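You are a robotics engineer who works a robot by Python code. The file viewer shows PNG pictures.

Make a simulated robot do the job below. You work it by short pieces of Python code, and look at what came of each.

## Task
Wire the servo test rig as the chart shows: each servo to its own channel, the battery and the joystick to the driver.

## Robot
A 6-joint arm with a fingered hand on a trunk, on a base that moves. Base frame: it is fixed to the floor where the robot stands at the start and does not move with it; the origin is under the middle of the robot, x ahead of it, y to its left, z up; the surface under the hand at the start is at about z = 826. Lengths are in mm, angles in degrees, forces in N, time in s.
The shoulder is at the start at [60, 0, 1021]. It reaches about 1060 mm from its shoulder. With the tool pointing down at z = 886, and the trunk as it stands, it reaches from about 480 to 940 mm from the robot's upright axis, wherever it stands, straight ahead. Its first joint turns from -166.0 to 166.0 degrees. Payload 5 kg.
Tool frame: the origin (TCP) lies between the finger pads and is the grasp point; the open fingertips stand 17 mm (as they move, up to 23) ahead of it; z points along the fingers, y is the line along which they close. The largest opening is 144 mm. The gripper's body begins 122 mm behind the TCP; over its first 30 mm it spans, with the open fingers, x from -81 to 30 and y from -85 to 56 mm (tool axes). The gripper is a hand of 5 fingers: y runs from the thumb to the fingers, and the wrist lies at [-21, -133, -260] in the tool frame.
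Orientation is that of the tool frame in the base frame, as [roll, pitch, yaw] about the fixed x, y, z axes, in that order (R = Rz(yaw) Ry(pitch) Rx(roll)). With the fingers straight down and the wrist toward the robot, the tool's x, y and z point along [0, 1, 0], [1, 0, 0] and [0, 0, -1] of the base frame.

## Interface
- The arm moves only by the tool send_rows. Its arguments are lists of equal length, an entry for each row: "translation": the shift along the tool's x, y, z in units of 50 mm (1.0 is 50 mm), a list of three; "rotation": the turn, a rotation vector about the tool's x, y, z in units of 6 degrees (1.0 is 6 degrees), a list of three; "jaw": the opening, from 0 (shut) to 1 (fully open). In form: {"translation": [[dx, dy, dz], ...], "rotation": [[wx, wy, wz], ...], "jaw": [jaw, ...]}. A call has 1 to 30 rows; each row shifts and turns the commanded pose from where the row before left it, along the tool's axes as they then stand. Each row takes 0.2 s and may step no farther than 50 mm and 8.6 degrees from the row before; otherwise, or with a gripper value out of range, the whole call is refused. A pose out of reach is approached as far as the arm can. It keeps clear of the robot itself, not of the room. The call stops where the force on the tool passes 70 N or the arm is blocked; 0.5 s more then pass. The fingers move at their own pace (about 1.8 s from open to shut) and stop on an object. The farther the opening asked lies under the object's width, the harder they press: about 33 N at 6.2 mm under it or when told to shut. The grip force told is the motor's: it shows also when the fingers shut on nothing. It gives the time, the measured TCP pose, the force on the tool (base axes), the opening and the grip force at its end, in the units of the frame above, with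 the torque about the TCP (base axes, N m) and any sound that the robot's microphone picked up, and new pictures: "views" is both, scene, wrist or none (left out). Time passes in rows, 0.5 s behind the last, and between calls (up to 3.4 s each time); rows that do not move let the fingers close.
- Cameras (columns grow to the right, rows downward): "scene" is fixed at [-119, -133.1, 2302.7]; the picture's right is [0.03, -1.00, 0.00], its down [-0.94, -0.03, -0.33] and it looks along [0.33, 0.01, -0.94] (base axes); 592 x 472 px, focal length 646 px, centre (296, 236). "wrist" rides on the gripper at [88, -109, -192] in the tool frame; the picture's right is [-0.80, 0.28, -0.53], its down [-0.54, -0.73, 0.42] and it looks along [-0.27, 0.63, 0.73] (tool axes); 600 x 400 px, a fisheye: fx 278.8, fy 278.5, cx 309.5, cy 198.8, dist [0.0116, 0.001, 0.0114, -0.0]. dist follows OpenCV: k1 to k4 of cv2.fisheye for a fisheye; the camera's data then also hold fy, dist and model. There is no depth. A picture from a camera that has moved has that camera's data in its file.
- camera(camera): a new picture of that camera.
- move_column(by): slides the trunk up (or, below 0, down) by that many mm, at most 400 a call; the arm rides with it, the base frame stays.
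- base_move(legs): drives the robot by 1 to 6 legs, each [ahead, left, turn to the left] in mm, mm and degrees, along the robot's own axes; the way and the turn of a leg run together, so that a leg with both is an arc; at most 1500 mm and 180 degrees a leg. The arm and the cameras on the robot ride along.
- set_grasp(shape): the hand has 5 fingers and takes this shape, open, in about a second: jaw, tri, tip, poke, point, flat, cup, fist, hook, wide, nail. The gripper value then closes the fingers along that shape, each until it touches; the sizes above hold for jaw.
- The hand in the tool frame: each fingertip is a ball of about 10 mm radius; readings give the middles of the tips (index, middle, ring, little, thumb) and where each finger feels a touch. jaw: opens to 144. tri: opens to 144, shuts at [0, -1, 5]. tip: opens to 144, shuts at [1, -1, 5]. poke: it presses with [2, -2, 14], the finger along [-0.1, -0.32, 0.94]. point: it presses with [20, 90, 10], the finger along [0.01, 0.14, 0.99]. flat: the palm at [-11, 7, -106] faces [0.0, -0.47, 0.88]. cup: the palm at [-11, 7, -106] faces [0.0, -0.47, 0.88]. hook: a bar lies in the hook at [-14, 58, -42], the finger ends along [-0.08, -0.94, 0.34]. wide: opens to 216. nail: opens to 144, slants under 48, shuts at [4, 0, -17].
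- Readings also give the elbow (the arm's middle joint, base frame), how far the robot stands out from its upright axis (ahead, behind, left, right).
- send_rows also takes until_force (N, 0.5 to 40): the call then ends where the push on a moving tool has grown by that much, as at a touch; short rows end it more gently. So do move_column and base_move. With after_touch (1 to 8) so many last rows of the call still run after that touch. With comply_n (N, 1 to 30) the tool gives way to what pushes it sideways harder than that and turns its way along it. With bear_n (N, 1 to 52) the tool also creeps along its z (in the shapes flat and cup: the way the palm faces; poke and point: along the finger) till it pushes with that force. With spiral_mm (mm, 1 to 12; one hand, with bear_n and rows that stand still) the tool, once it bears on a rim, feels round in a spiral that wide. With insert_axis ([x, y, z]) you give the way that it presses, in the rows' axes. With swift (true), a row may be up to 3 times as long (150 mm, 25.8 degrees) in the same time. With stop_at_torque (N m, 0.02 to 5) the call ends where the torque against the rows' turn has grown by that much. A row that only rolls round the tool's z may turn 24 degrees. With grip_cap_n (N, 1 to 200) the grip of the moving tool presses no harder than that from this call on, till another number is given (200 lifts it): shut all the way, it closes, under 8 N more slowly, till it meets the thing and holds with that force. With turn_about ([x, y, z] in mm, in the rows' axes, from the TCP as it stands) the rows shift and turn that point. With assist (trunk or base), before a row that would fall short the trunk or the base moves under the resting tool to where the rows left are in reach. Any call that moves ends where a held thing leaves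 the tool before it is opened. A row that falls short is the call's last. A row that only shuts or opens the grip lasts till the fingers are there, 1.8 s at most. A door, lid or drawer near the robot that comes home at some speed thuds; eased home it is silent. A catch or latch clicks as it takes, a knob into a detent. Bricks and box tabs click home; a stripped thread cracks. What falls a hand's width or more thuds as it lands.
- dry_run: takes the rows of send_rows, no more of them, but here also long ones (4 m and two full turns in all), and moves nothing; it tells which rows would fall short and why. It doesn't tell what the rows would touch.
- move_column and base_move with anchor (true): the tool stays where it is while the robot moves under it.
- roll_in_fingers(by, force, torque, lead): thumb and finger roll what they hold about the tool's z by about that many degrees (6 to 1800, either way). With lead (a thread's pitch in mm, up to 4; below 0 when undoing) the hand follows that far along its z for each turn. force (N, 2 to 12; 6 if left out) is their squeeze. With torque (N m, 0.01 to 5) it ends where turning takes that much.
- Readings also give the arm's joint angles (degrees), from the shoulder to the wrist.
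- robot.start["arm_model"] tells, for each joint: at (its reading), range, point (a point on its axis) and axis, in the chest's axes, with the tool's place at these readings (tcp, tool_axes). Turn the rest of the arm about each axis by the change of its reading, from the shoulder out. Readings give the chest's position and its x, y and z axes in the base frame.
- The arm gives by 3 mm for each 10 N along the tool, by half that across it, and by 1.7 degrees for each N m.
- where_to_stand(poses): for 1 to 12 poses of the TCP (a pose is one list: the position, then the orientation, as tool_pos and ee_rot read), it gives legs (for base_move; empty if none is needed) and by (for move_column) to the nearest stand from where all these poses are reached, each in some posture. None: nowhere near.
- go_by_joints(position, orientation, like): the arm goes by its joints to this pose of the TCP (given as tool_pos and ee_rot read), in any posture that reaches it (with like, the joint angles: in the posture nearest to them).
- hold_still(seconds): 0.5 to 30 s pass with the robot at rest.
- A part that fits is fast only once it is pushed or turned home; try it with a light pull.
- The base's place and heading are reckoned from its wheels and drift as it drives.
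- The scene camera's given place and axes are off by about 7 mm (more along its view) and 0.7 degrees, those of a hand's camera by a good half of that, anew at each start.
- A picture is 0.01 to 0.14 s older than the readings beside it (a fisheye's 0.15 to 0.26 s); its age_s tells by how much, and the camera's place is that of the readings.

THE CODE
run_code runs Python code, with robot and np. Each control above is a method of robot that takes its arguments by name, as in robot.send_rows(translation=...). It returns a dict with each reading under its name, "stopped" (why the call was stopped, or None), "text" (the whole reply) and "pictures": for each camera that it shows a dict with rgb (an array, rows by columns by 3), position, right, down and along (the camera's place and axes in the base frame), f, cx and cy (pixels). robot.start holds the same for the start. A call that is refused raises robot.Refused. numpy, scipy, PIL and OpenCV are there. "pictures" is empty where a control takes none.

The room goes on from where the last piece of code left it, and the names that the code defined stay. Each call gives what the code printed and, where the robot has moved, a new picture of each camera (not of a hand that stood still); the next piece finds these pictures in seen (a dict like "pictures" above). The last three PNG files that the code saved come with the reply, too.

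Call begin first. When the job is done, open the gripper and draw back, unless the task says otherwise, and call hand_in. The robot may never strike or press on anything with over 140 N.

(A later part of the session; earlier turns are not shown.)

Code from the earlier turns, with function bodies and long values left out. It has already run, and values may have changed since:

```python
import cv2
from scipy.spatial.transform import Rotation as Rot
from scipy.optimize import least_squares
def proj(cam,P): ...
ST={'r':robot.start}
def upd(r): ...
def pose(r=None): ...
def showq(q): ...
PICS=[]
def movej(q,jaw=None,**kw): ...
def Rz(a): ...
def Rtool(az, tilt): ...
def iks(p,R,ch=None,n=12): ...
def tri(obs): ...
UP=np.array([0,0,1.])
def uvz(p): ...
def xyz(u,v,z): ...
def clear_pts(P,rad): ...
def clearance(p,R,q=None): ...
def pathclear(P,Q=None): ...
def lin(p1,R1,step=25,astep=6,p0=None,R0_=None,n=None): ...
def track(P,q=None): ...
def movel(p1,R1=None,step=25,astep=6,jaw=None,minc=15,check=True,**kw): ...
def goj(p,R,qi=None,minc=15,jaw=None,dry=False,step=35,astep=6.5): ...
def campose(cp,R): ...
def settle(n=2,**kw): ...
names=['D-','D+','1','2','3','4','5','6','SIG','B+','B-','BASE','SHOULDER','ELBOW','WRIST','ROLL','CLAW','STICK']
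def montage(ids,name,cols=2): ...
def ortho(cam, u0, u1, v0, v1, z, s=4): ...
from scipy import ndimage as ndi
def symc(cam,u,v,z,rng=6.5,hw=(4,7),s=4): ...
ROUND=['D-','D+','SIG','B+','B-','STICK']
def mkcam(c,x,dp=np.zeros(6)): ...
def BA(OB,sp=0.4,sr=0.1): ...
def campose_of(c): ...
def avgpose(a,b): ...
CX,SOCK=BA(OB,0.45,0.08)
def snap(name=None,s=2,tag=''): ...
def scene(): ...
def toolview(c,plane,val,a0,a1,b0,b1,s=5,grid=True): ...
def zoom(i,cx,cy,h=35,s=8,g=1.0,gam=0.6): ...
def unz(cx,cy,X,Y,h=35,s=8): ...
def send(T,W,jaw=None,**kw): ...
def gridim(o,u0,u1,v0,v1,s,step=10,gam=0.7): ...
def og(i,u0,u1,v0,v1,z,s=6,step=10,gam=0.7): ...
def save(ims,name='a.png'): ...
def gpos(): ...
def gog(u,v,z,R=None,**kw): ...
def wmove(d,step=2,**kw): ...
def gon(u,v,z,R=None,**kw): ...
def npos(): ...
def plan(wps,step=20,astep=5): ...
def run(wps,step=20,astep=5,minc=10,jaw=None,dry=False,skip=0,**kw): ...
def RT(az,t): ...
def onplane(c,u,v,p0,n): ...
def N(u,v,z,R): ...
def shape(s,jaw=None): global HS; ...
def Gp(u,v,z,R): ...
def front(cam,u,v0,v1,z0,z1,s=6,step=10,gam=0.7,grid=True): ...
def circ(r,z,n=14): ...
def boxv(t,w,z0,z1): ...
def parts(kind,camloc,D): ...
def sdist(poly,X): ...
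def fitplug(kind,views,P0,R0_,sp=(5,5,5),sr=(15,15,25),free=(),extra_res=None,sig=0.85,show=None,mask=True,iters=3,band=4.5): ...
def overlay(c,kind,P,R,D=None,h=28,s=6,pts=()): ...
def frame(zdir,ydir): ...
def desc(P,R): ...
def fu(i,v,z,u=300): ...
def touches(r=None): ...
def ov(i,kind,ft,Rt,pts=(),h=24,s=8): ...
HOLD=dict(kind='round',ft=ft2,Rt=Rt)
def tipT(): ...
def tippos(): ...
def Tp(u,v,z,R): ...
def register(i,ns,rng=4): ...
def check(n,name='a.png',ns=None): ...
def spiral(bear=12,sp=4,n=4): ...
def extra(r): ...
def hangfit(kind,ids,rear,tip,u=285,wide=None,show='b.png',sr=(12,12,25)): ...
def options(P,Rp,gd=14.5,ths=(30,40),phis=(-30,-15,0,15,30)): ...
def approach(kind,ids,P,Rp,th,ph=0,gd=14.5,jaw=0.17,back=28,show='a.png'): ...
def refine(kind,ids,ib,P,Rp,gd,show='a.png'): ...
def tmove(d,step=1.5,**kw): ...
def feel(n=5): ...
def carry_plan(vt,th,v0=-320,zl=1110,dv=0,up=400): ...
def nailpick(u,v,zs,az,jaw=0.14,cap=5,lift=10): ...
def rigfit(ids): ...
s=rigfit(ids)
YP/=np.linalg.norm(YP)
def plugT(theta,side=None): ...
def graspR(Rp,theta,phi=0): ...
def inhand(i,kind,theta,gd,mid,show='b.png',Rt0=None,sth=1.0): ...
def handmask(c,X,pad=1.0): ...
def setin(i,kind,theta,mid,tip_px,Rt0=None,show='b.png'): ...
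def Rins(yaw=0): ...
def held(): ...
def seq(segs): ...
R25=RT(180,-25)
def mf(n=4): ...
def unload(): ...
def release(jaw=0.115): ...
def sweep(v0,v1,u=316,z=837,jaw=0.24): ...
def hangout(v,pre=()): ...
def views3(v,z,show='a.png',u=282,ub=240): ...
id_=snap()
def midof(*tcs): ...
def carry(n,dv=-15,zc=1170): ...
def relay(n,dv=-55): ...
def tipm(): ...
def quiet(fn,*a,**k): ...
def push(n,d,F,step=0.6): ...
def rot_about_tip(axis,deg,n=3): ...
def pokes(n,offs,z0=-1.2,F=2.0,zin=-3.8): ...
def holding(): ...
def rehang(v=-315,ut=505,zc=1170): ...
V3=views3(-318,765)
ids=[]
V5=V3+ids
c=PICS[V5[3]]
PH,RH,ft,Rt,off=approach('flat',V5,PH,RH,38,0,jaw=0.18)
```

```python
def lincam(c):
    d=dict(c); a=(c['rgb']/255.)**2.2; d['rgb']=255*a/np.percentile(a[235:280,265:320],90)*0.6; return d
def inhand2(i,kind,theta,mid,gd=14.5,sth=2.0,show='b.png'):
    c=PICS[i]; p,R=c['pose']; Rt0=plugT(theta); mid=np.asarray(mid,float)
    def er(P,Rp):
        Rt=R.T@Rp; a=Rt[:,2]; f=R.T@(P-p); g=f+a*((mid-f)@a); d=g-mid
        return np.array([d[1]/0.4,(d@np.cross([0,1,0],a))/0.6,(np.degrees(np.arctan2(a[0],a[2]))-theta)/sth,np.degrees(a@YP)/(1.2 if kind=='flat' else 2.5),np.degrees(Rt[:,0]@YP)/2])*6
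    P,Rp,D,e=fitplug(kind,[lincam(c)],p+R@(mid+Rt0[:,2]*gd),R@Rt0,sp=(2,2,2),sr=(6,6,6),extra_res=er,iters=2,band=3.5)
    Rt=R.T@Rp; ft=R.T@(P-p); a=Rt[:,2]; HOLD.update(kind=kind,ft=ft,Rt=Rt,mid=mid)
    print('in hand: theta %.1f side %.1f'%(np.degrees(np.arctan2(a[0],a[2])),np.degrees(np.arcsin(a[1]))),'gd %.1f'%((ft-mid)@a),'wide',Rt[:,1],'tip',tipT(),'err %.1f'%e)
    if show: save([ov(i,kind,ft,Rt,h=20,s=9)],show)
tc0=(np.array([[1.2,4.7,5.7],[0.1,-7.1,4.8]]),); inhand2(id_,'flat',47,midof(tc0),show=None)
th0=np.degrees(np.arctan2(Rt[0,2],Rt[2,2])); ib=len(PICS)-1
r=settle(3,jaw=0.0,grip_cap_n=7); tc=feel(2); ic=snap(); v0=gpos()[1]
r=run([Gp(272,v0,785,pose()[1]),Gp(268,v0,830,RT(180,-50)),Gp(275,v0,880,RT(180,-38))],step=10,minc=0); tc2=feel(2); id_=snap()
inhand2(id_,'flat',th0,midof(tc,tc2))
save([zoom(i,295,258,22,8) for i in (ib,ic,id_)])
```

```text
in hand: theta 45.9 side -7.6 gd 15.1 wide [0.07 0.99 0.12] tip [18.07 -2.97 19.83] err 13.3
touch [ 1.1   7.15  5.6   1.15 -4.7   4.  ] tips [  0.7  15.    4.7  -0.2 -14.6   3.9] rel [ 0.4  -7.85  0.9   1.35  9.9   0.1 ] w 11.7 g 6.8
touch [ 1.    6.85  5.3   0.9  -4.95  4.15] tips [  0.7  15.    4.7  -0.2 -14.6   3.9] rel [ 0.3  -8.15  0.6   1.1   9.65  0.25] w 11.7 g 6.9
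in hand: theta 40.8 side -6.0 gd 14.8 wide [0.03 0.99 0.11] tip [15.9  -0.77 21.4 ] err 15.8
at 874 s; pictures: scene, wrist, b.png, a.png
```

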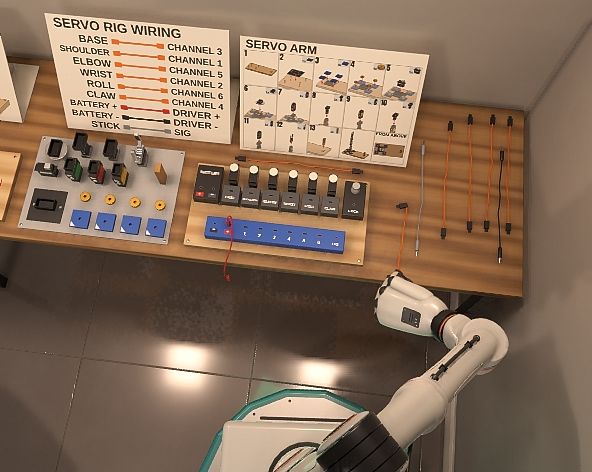

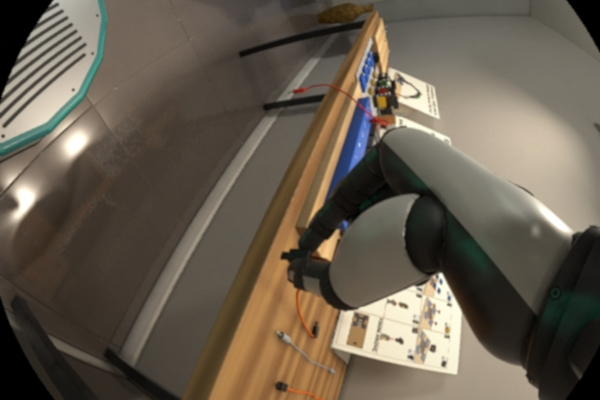

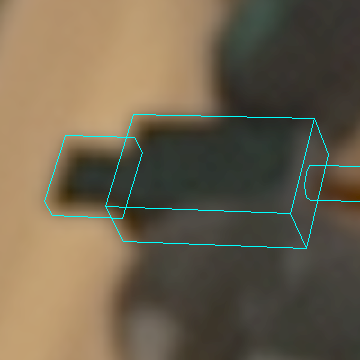

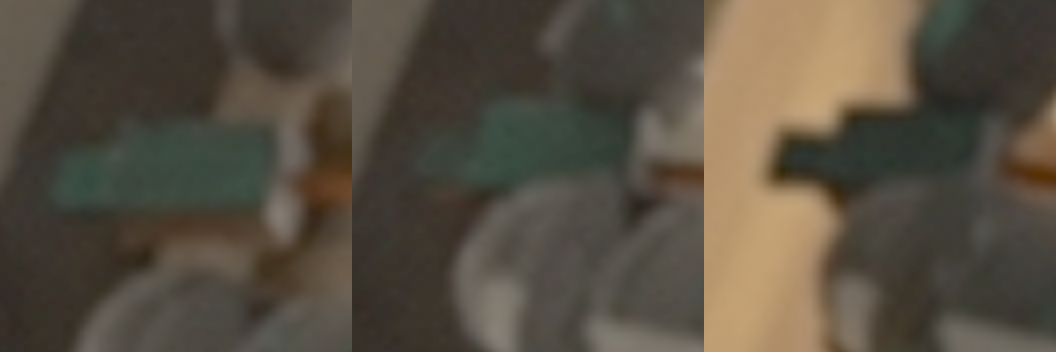

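```python
SOCK_OLD={n:SOCK[n]-[s[0]-s[2]*SOCK[n][1],s[1]+s[2]*(SOCK[n][0]-430),0] for n in names} if False else None
LAB={}
for n in names:
    best=None
    for i in (3,4,5,6,7,71,72,73):
        c=PICS[i]; s0=SOCK[n]-([1.6,2.4,0] if i<20 else 0); ctr=s0+[-18.5,0,0]
        px=proj(c,np.array([xyz(*(ctr+[a,b,0])) for a in(-10,26) for b in(-14,14)]))
        if px.min()<6 or px[:,1].max()>394 or np.linalg.norm(px-[309.5,198.8],axis=1).max()>305 or handmask(c,px,6).any(): continue
        if i>20 and False: continue
        d=c['position']-xyz(*ctr); q=d[2]/np.linalg.norm(d)**2
        a=symc(c,*s0,rng=3,hw=(4.5,4.5) if n in ROUND else (4,7))
        if a and a[2]>0.9 and (best is None or q>best[0]): best=(q,i,a,s0[2])
    if best:
        _,i,a,z=best; o=ortho(PICS[i],a[0]-18.5-14,a[0]-18.5+14,a[1]-22,a[1]+22,z,4); LAB[n]=((o/255.)**2.2).astype(np.float32)[...,:2].mean(2)
print(list(LAB))
def labobs(c,n,rng=3):
    s_=SOCK[n]; ctr=s_+[-18.5,0,0]; hw=(8,13)
    cor=proj(c,np.array([xyz(*(ctr+[a*hw[0],b*hw[1],0])) for a,b in((-1,-1),(-1,1),(1,1),(1,-1))]))
    if cor.min()<6 or cor[:,1].max()>393 or cor[:,0].max()>590 or np.linalg.norm(cor-[309.5,198.8],axis=1).max()>300 or handmask(c,cor,3).any(): return None
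    lo=np.floor(cor.min(0)).astype(int)-6; hi=np.ceil(cor.max(0)).astype(int)+6; lo=np.maximum(lo,0); hi=np.minimum(hi,[599,399])
    g=np.array([[a,b] for a in np.linspace(-14,14,7) for b in np.linspace(-22,22,7)]); gp=proj(c,np.array([xyz(*(ctr+[a,b,0])) for a,b in g]))
    H,_=cv2.findHomography(np.c_[(22-g[:,1])*4-.5,(14-g[:,0])*4-.5],(gp-lo+.5)*4-.5)
    w,h=(hi-lo+1)*4; T=cv2.warpPerspective(cv2.GaussianBlur(LAB[n],(0,0),1),H,(int(w),int(h)),borderMode=cv2.BORDER_REPLICATE); T=cv2.GaussianBlur(T,(0,0),2.8)
    gx,gy=np.meshgrid(np.arange(lo[0],hi[0]+1),np.arange(lo[1],hi[1]+1)); X=np.c_[gx.ravel(),gy.ravel()]; X=X[sdist(cor,X)<0]
    if len(X)<25: return None
    I=((c['rgb'][X[:,1],X[:,0]]/255.)**2.2)[:,:2].mean(1); Xn=X-X.mean(0); Bq=np.linalg.qr(np.c_[np.ones(len(X)),Xn])[0]; I=I-Bq@(Bq.T@I)
    def ncc(d):
        t=ndi.map_coordinates(T,(((X-d)-lo+.5)*4-.5)[:,::-1].T,order=1,mode='nearest'); t=t-Bq@(Bq.T@t); return t@I/np.linalg.norm(t)/np.linalg.norm(I)
    ds=[np.array([a,b]) for a in np.arange(-rng,rng+.1,.75) for b in np.arange(-rng,rng+.1,.75)]; d=max(ds,key=ncc)
    from scipy.optimize import minimize
    s_=minimize(lambda d:-ncc(d),d,method='Nelder-Mead',options=dict(xatol=.02,fatol=1e-4,initial_simplex=d+np.array([[0,0],[.4,0],[0,.4]])))
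    return xyz(*ctr),proj(c,xyz(*ctr))+s_.x,-s_.fun
def locate(i,verbose=False,sp=0.6):
    # how far the hand truly stands from its reading, against the rig (u,v,z), at the held tip
    c=PICS[i]; obs=[]
    for n in LAB:
        o=labobs(c,n)
        if o and o[2]>0.88: obs.append((n,)+o)
    if len(obs)<2: return np.zeros(3),0
    p,R=c['pose']; t=p+R@tipT(); Pw=np.array([o[1] for o in obs]); px=np.array([o[2] for o in obs])
    def f(x):
        Q=(Pw-t-x[:3])@Rot.from_rotvec(np.radians(x[3:])).as_matrix()+t
        return np.r_[((proj(c,Q)-px)/0.15).ravel(),x[:3]/sp,x[3:]/0.08]
    s_=least_squares(f,np.zeros(6),loss='soft_l1')
    if verbose: print([(o[0],round(float(o[3]),2)) for o in obs],np.round(s_.fun[:-6]*.15,2))
    return uvz(s_.x[:3]),len(obs)
for i in range(len(PICS)-45,len(PICS)-15,4):
    try: print(i,locate(i,True))
    except Exception as e: print(i,e)
```

```text
['D-', 'D+', '1', '2', '3', '4', '5', '6', 'SIG', 'B+', 'B-', 'BASE', 'SHOULDER', 'ELBOW', 'WRIST', 'ROLL', 'CLAW', 'STICK']
[('D-', 0.98), ('D+', 0.99), ('2', 0.99), ('3', 0.99), ('4', 1.0), ('5', 1.0), ('6', 1.0), ('B+', 0.99), ('B-', 0.95), ('BASE', 0.98), ('SHOULDER', 0.97), ('ELBOW', 0.98), ('WRIST', 0.98), ('ROLL', 0.97)] [-0.04 -0.14  0.02  0.03 -0.02 -0.02 -0.02 -0.09  0.08  0.1   0.02  0.04  0.08 -0.1   0.01  0.01  0.2  -0.06 -0.14  0.06 -0.07  0.01 -0.12  0.07 -0.03  0.3
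  0.04 -0.05]
95 (array([ 0.95, -0.42,  0.03]), 14)
[('D-', 0.9), ('D+', 0.96), ('1', 0.98), ('2', 0.97), ('3', 0.98), ('4', 0.99), ('5', 0.98), ('6', 0.99), ('SIG', 0.99), ('BASE', 0.98), ('SHOULDER', 0.99), ('ELBOW', 0.97), ('WRIST', 0.98), ('ROLL', 0.99), ('CLAW', 0.99)] [-0.03 -0.02 -0.11 -0.61  0.11  0.07  0.17  0.12 -0.17 -0.06  0.09  0.13  0.04 -0.1   0.18  0.01  0.09  0.18 -0.01 -0.13 -0.08  0.15 -0.23  0.39 -0.06 -0.16
  0.02 -0.01 -0.03 -0.21]
99 (array([1.29, 0.96, 0.15]), 15)
103 (array([0., 0., 0.]), 0)
[('3', 0.94), ('4', 0.97), ('5', 0.98)] [-0.16 -0.    0.01 -0.13  0.37  0.33]
107 (array([ 0.71, -0.34,  0.22]), 3)
[('D-', 0.98), ('D+', 0.98), ('1', 0.97), ('2', 0.97), ('3', 0.99), ('4', 0.99), ('5', 1.0), ('6', 0.99), ('SIG', 0.99), ('B+', 0.97), ('B-', 0.98), ('BASE', 0.96), ('SHOULDER', 0.99), ('ELBOW', 0.98), ('WRIST', 0.98), ('ROLL', 0.99), ('CLAW', 0.96), ('STICK', 0.98)] [-0.08 -0.12 -0.26  0.13  0.09 -0.04  0.05 -0.01  0.02  0.01  0.01 -0.04 -0.    0.07  0.06  0.01 -0.03  0.08 -0.04 -0.03  0.04  0.12  0.01 -0.09 -0.32  0.33
 -0.36  0.42  0.26 -0.31  0.14 -0.13 -0.05 -0.03  0.16 -0.06]
111 (array([ 1.33,  0.55, -0.05]), 18)
[('D-', 0.97), ('2', 0.97), ('3', 0.99), ('4', 0.99), ('ELBOW', 0.94), ('WRIST', 0.98)] [-0.08  0.01 -0.   -0.09  0.02  0.08  0.02 -0.04  0.03 -0.04 -0.02  0.11]
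115 (array([-0.02, -0.08, -0.01]), 6)
[('D-', 0.96), ('1', 0.98), ('2', 0.97), ('3', 0.99), ('4', 1.0), ('ELBOW', 0.97), ('WRIST', 0.97)] [ 0.    0.05  0.02  0.13 -0.04 -0.23 -0.01  0.04 -0.    0.02  0.03 -0.09  0.02  0.01]
119 (array([ 0.68, -0.01,  0.24]), 7)
[('D-', 0.98), ('1', 0.96), ('2', 0.98), ('3', 0.99), ('4', 1.0), ('ELBOW', 0.97), ('WRIST', 0.98)] [-0.16  0.02  0.11  0.13  0.03 -0.27 -0.01  0.12  0.    0.05 -0.   -0.28 -0.02 -0.03]
123 (array([0.94, 0.18, 0.05]), 7)
at 874 s; pictures: none, as the robot has not moved
```

```python
def tipv(n):
    i=snap(); d,k=locate(i); p,R=PICS[i]['pose']; return uvz(p+R@tipT())+d-SOCK[n],i,k
def look(n,i,name='a.png'):
    c=PICS[i]; d,k=locate(i); p,R=c['pose']; t=p+R@tipT()
    save([ov(i,HOLD['kind'],HOLD['ft'],HOLD['Rt'],pts=[xyz(*(SOCK[n]-d))],h=26,s=8),zoom(i,*np.round(proj(c,t)).astype(int),26,8)],name)
def align(n,off=(0,0),zs=(5.0,3.2,1.8)):
    for z in zs:
        t,i,k=tipv(n); e=np.array([off[0]-t[0],off[1]-t[1],min(z-t[2],-0.3)]); quiet(wmove,e*[.9,.9,1],step=1.5); settle(1)
    t,i,k=tipv(n); print('aligned',t,k); return t,i
def lift_lead(v0,zc=1170,ut=440):
    return seq([([Gp(340,v0,970,RT(180,-35)),Gp(ut-10,v0,1060,RT(180,-28)),Gp(ut,v0,zc,R25)],dict(step=22,astep=4))])
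def carry(n,dv=-75,zc=1170,yaw=0):
    s_=SOCK[n]; vt=s_[1]; Ri=Rins(yaw)
    ok=seq([([Gp(390,max(gpos()[1],-330),zc,R25),Gp(330,vt+dv,zc,RT(180,-20))],dict(step=28,astep=4))])
    if ok: ok=seq([([Gp(245,vt+dv,zc-30,RT(180,-15)),Gp(245,vt+dv,918,RT(180,-18)),Gp(350,vt+dv,905,RT(180,-33)),Tp(s_[0]+5,s_[1]+dv*0.8,s_[2]+16,Ri)],dict(step=22,astep=5))])
    if ok: ok=seq([([Tp(s_[0],s_[1],s_[2]+14,Ri),Tp(s_[0],s_[1],s_[2]+7,Ri)],dict(step=10,minc=-5))]); settle(2)
    return ok
if lift_lead(v0,ut=430) and carry('1'):
    t,i=align('1'); look('1',i)
```

```text
aligned [-0.17 -0.09  1.75] 7
at 897 s; pictures: scene, wrist, a.png
```

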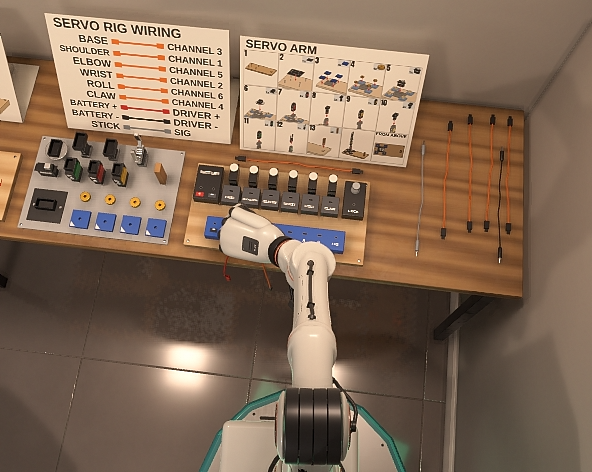

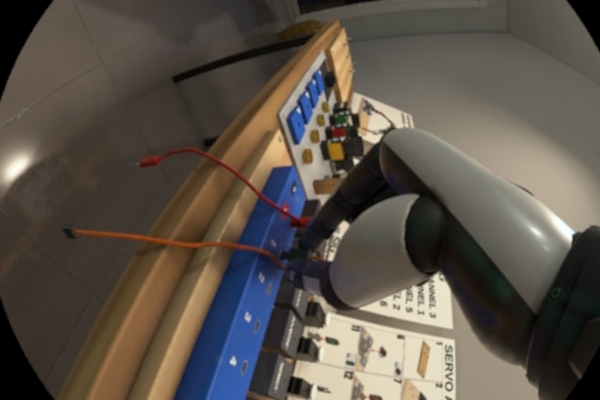

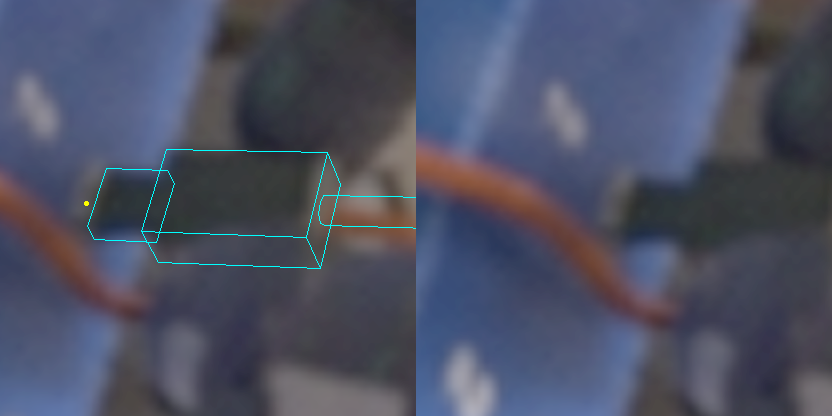

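```python
def mfl(sec=1.2): r=upd(robot.hold_still(seconds=sec)); return uvz(np.array(r.get('mean force',r['contact_force'])))
def push(n,d,F,step=0.6,lat=(0,0)):
    r=quiet(wmove,[lat[0],lat[1],-d],step=step,until_force=F); f=mfl(0.8); t,i,k=tipv(n); tt=touches() or [None]*5
    print('push',d,F,'->',t,k,'F',f,'stop' if r['stopped'] else 'free',tt[0],tt[4]); return t,f,i
t,f,i=push('1',7,2.5); look('1',i)
```

```text
push 7 2.5 -> [-0.45 -0.03 -1.32] 7 F [0.32 0.34 0.74] stop [1.2, 6.4, 4.6] [0.7, -5.0, 4.3]
at 900 s; pictures: scene, wrist, a.png
```

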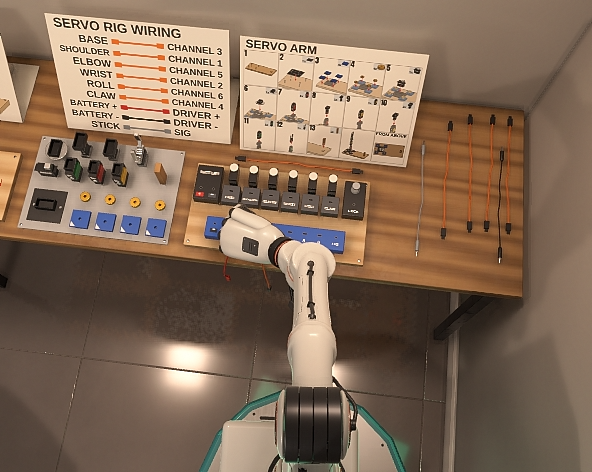

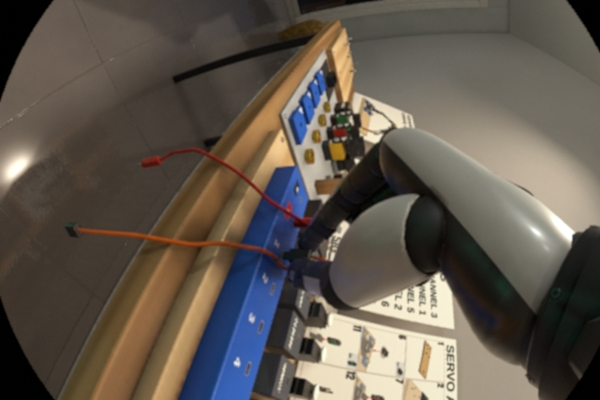

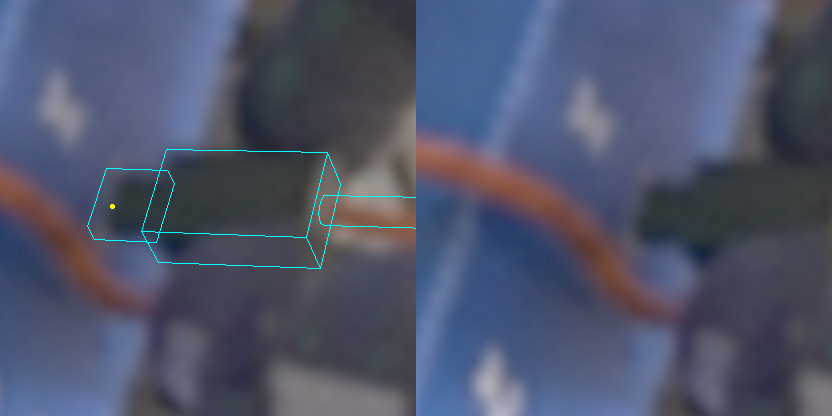

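```python
t,f,i1=push('1',5,4,lat=(0.3,0)); save([zoom(j,290,256,18,10) for j in (i,i1)])
```

```text
push 5 4 -> [-0.18 -0.53 -2.08] 7 F [-0.12 -0.13  1.91] stop [1.4, 7.6, 5.6] [0.1, -3.4, 4.5]
at 903 s; pictures: scene, wrist, a.png
```

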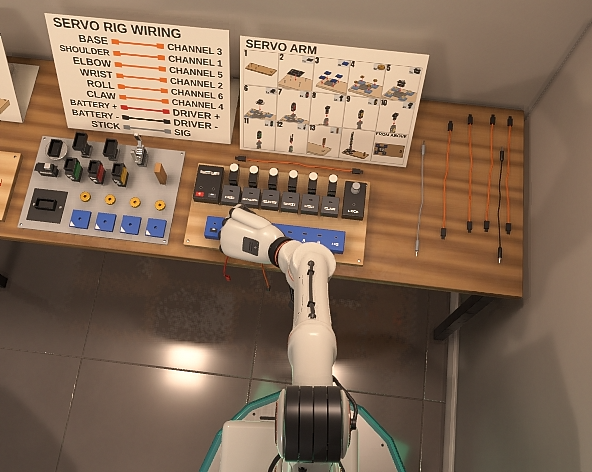

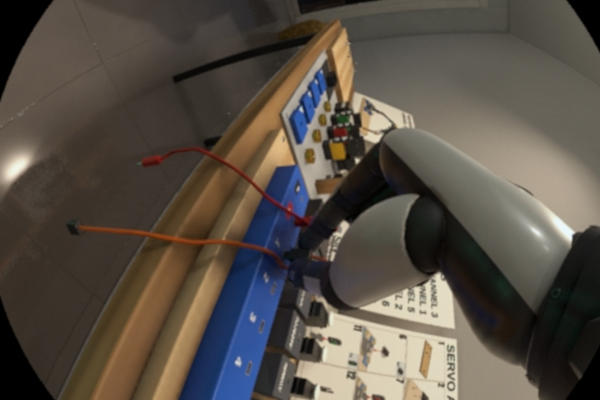

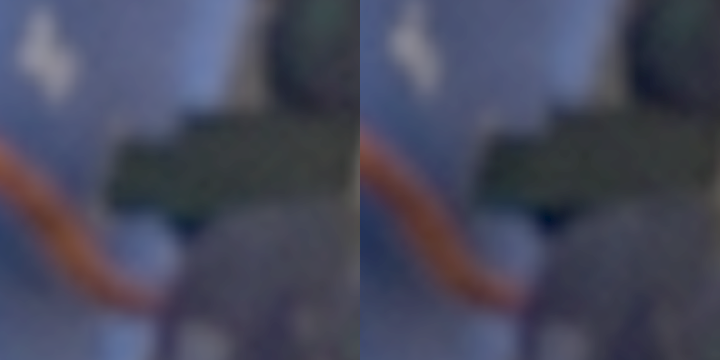

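```python
ims=[]
for d in [(0,1.3),(0,0.8),(0,-2.1),(0,-1.3),(0,1.3),(1.3,0),(-2.6,0),(1.3,0)]:
    quiet(wmove,[d[0],d[1],-0.15],step=0.5); f=mfl(1.0); t,i,k=tipv('1'); print(d,t,f); ims.append(zoom(i,288,256,14,7))
    if not held() or t[2]<-3.5: break
save(ims)
```

```text
(0, 1.3) [ 0.12  0.08 -1.64] [-0.19 -0.5   0.31]
(0, 0.8) [-0.4   1.55 -1.69] [ 0.04 -1.16  0.29]
(0, -2.1) [-0.15 -0.61 -1.88] [0.04 0.03 1.92]
(0, -1.3) [-0.27 -0.67 -1.83] [-0.17  0.41  2.01]
(0, 1.3) [-0.72 -0.3  -2.  ] [-0.04  0.09  2.19]
(1.3, 0) [ 1.   -0.18 -2.2 ] [-0.28  0.36  2.51]
(-2.6, 0) [-1.23 -0.37 -1.81] [0.39 0.22 0.59]
(1.3, 0) [-0.12 -0.09 -2.07] [ 0.06 -0.22  2.5 ]
at 919 s; pictures: scene, wrist, a.png
```

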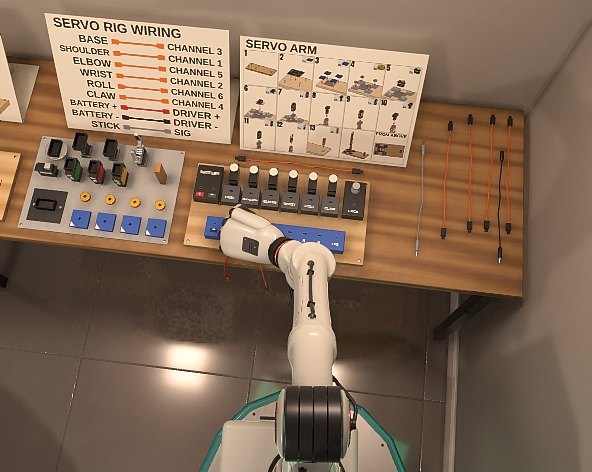

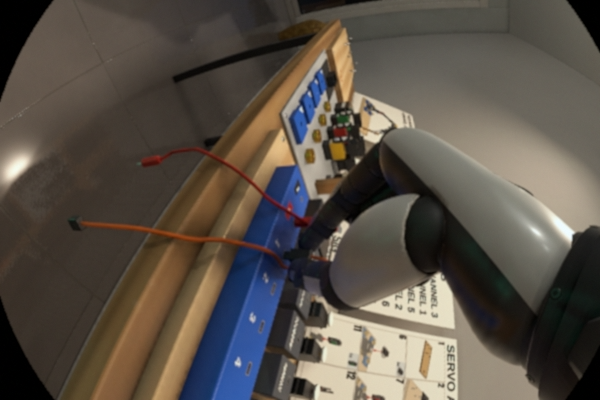

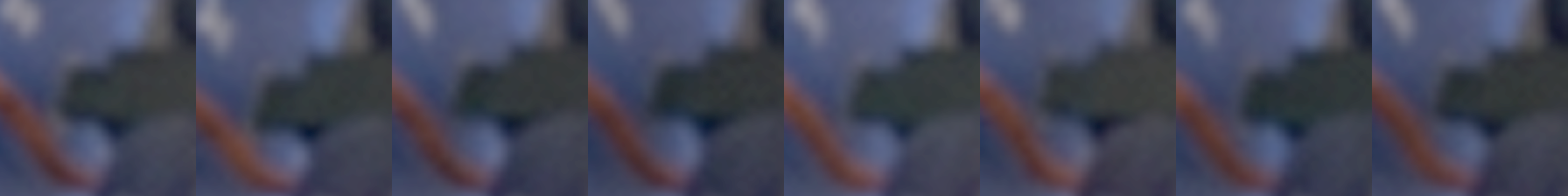

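```python
settle(1,grip_cap_n=18)
t,f,i1=push('1',7,7,step=0.8); save([zoom(j,290,256,18,10) for j in (i,i1)]); print(ST['r']['fingertips'])
```

```text
push 7 7 -> [-0.61  0.33 -3.13] 6 F [0.16 1.71 2.83] stop [1.6, 8.6, 4.9] [0.5, -2.8, 3.8]
[[3.8, 15.0, 5.6], [-12.0, -2.9, -84.2], [-36.6, -6.4, -91.9], [-52.1, -7.7, -100.3], [-1.6, -11.7, 2.3]]
at 922 s; pictures: scene, wrist, a.png
```

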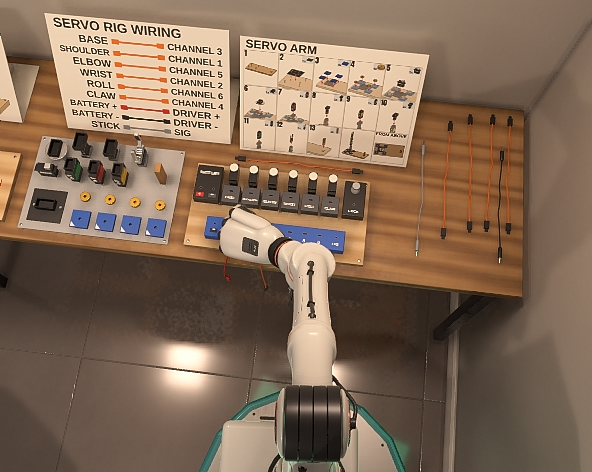

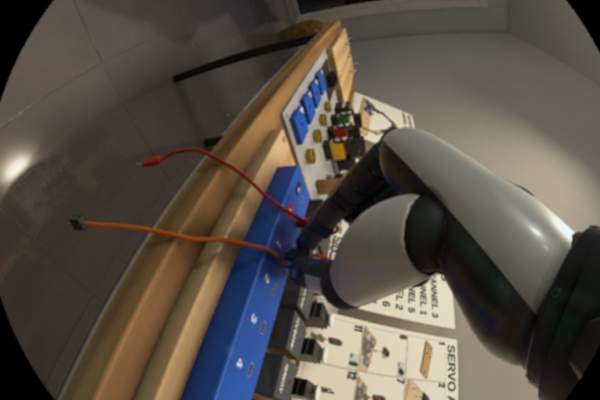

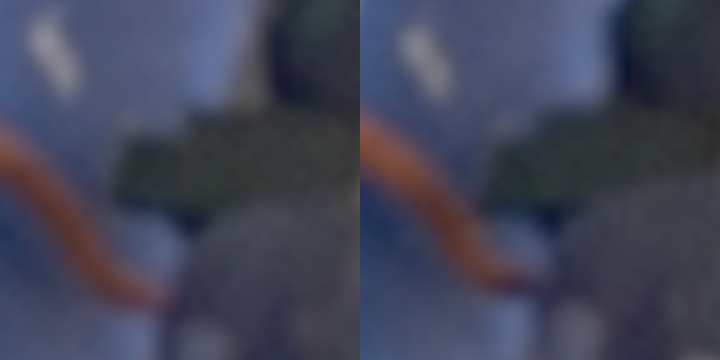

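```python
settle(1,grip_cap_n=11); f=mfl(0.8); t,i2,k=tipv('1'); print(t,f,touches(),ST['r']['fingertips'])
save([ov(j,'flat',HOLD['ft'],HOLD['Rt'],h=20,s=10) for j in (i1,i2)])
```

```text
[-0.51  0.02 -3.46] [-0.26  0.77  1.99] [[1.3, 8.5, 5.4], None, None, None, [-0.6, -4.3, 5.0]] [[1.1, 15.2, 6.7], [-12.0, -2.9, -84.2], [-36.6, -6.4, -91.9], [-52.1, -7.7, -100.3], [-1.7, -11.5, 3.9]]
at 924 s; pictures: scene, wrist, a.png
```

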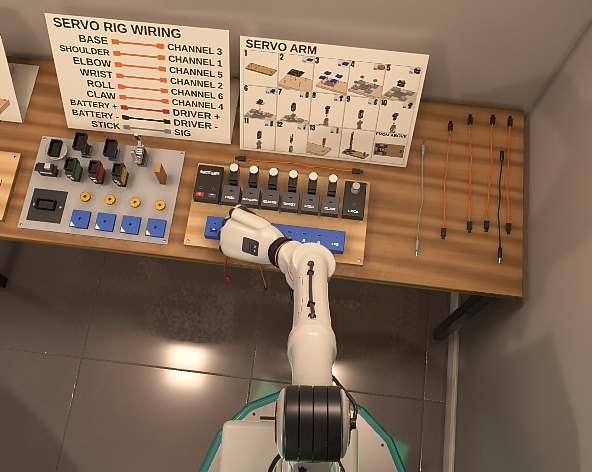

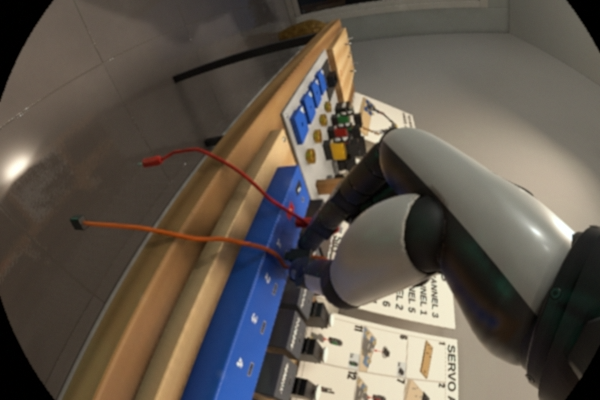

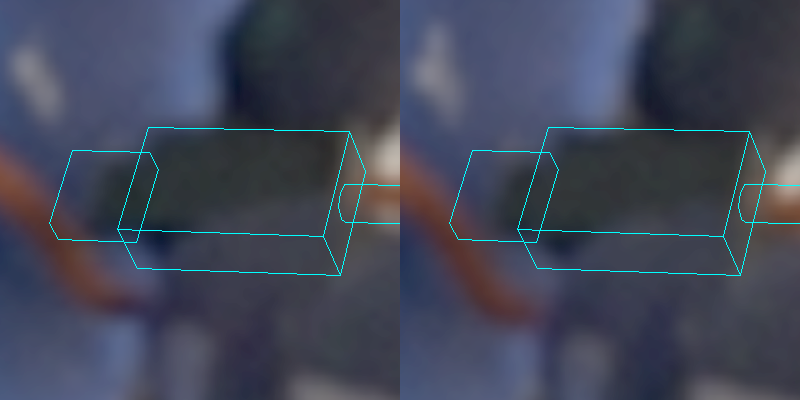

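```python
quiet(wmove,[0.3,-1.0,0],step=1)
t,f,i3=push('1',10,11,step=1.0); print(ST['r']['fingertips'])
save([ov(j,'flat',HOLD['ft'],HOLD['Rt'],h=20,s=10) for j in (i2,i3)])
```

```text
push 10 11 -> [ 0.26 -0.83 -9.82] 6 F [-1.1   0.76  8.86] free [1.1, 9.7, 5.1] [-1.9, -1.1, 3.9]
[[1.0, 16.6, 5.8], [-12.0, -2.9, -84.2], [-36.6, -6.4, -91.9], [-52.1, -7.7, -100.3], [-3.5, -8.6, 3.0]]
at 928 s; pictures: scene, wrist, a.png
```

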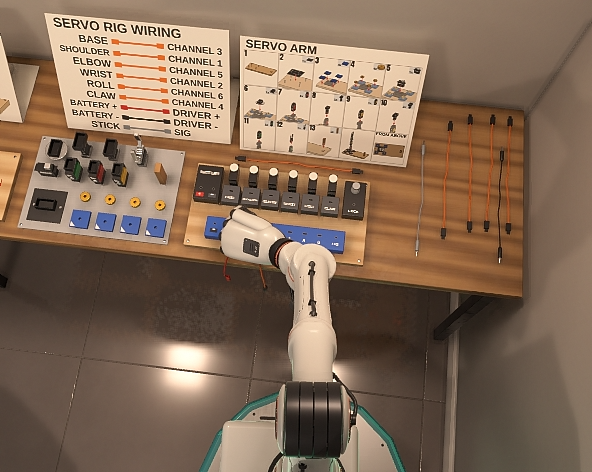

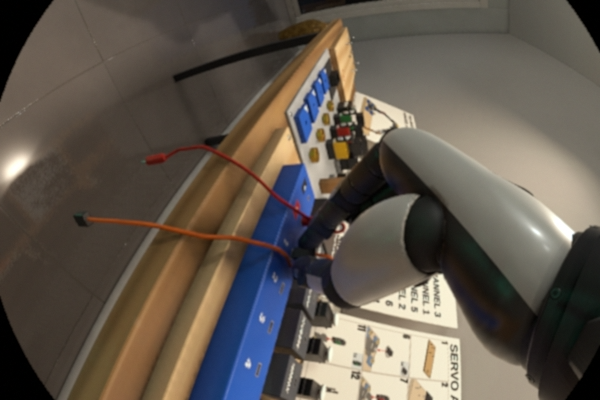

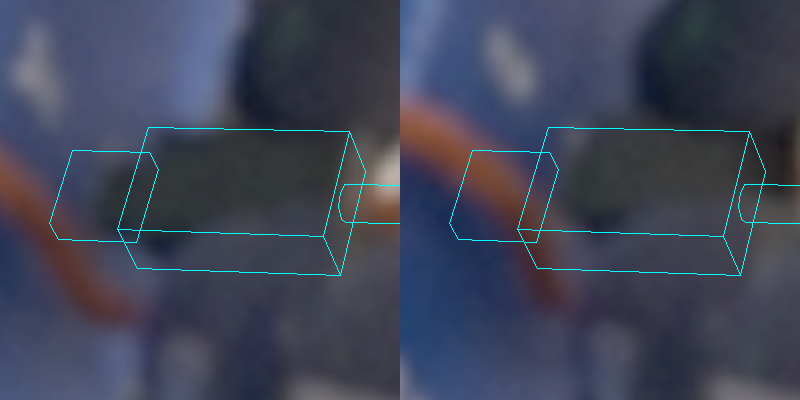

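```python
import inspect
print(mfl(0.6))
for k in range(11):
    quiet(wmove,[0,0,0.9],step=1); f=mfl(0.6); t,i,kk=tipv('1'); print(k,t,f,touches()[0],touches()[4])
    if f[2]<-3: break
look('1',i)
```

```text
[-1.09  0.94  9.11]
0 [ 0.25 -0.86 -9.86] [-1.33  0.5   9.18] [1.8, 10.1, 5.2] [-1.3, -1.7, 3.9]
1 [ 0.69 -0.95 -9.62] [-1.06  1.15  5.89] [1.3, 10.4, 5.8] [-1.8, -1.7, 4.2]
2 [ 0.7  -0.65 -9.59] [-1.6  -0.22  5.99] [0.2, 9.4, 4.9] [-1.9, -2.1, 4.6]
3 [ 0.81 -0.58 -9.68] [-1.13 -0.18  5.27] [0.8, 9.8, 5.5] [-1.6, -2.2, 4.2]
4 [ 0.49 -0.76 -8.97] [-1.09 -0.55  3.18] [0.5, 9.9, 4.7] [-1.2, -1.9, 3.1]
5 [ 0.66 -1.1  -8.55] [-1.57  0.26  1.05] [0.9, 9.7, 5.2] [-1.1, -1.8, 3.6]
6 [ 0.88 -0.74 -8.11] [-0.74 -0.58 -2.25] [0.8, 9.3, 5.1] [-0.9, -2.4, 3.5]
7 [ 0.46 -0.63 -7.61] [-0.15 -1.39 -3.5 ] [0.7, 8.7, 4.9] [0.9, -2.8, 3.9]
at 937 s; pictures: scene, wrist, a.png
```

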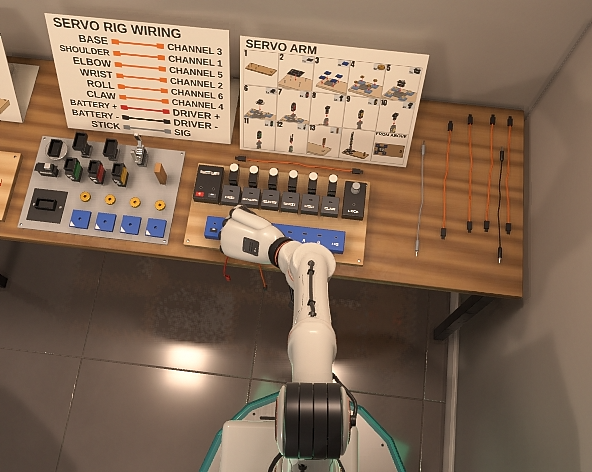

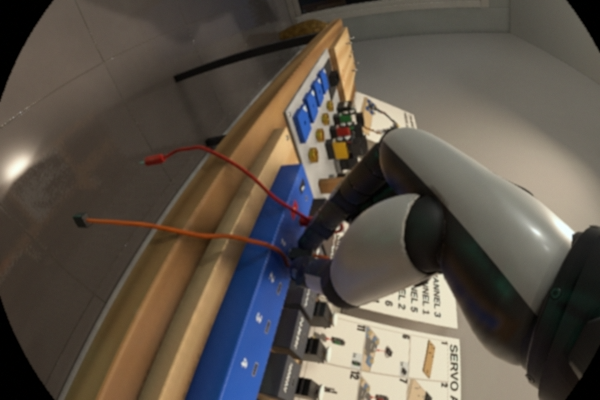

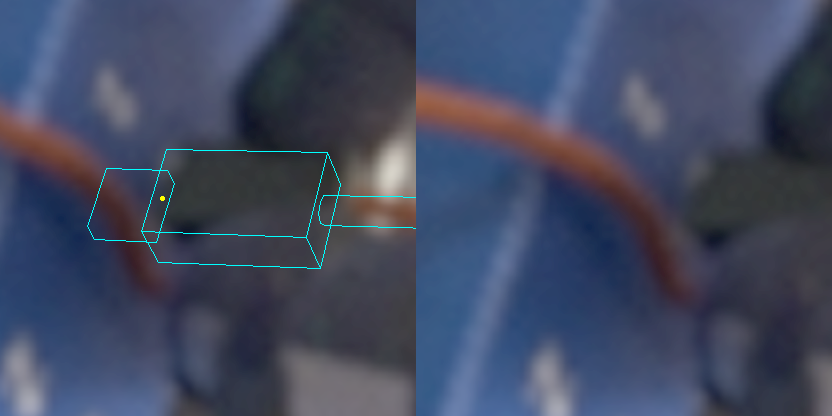

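```python
push('1',7,7,step=1)
release(); i=snap(); 
p,R=pose(); print(gpos())
run([Gp(300,0,930,RT(180,-45))],minc=3); settle(2); i2=snap()
s_=SOCK['1']
save([zoom(k,*np.round(proj(PICS[k],xyz(*s_)+[0,0,8])).astype(int),40,6) for k in (i,i2)],'a.png')
```

```text
push 7 7 -> [ 0.63 -1.24 -8.43] 6 F [-0.69  0.21  2.66] stop [1.3, 8.9, 4.9] [-1.4, -3.6, 4.1]
[350.07  42.6  911.08]
at 948 s; pictures: scene, wrist, a.png
```

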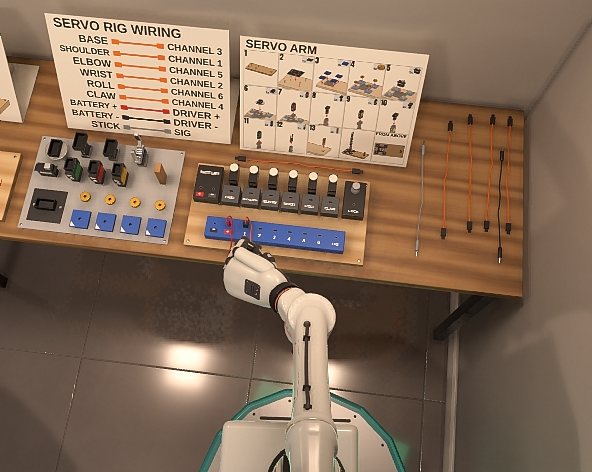

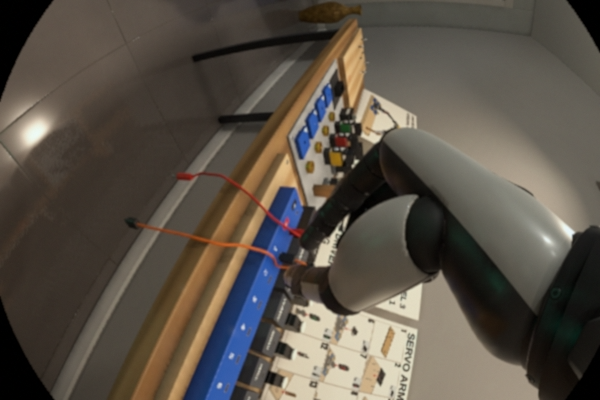

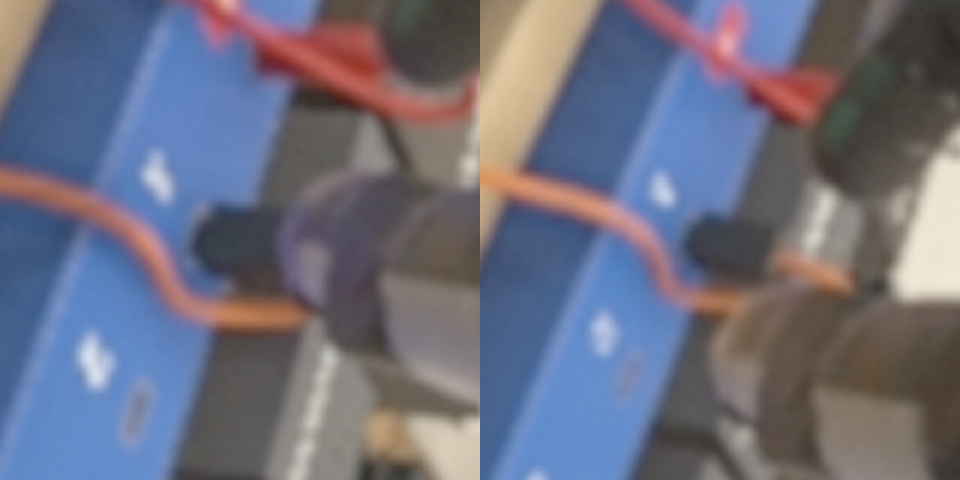

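```python
run([Gp(290,-70,930,RT(180,-40))],minc=3); settle(2); i=snap()
save([og(i,290,420,-60,130,825,4),og(i,290,420,-60,130,864,4)],'a.png')
```

```text
at 949 s; pictures: scene, wrist, a.png
```

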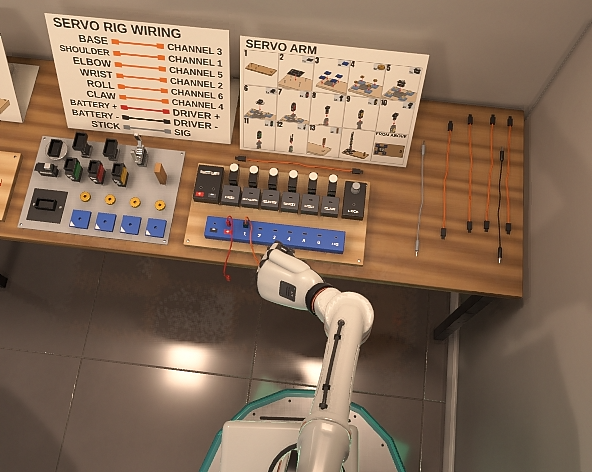

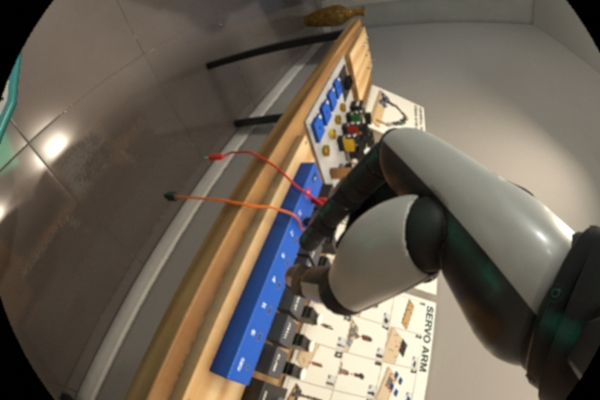

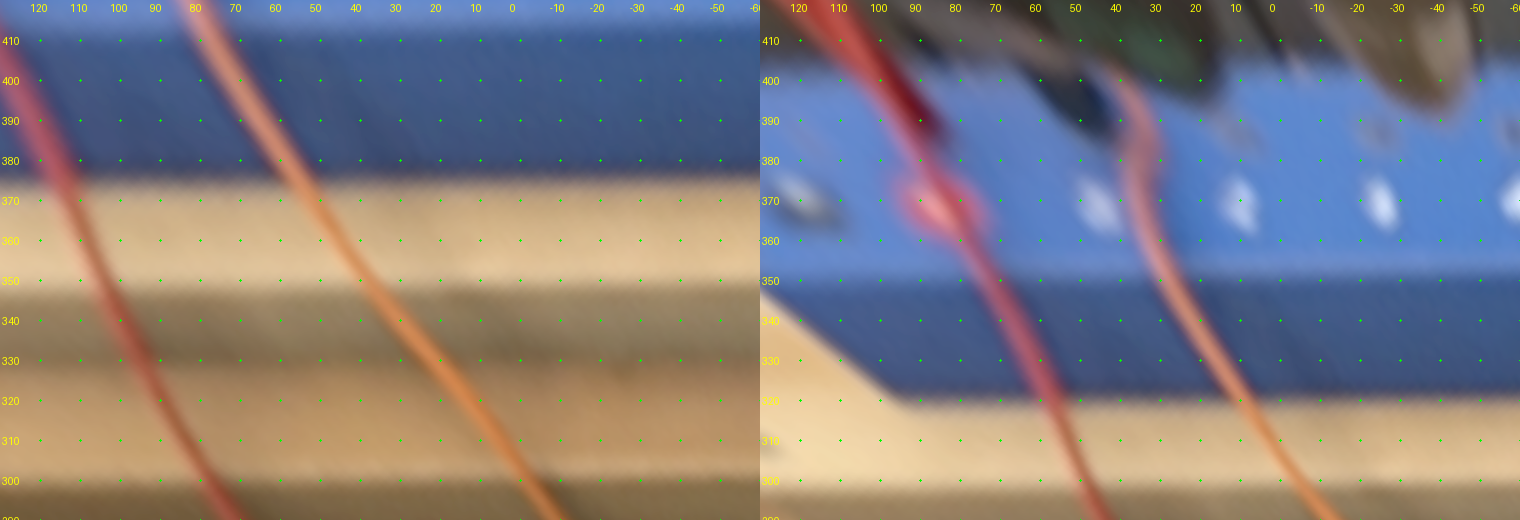

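```python
sweep(4,60); print(gpos())
run([Gp(290,-70,930,RT(180,-40))],minc=3); settle(2); i=snap()
save([og(i,290,420,-60,130,825,4)],'b.png')
```

```text
[307.53  50.61 883.21]
at 961 s; pictures: scene, wrist, a.png, b.png
```

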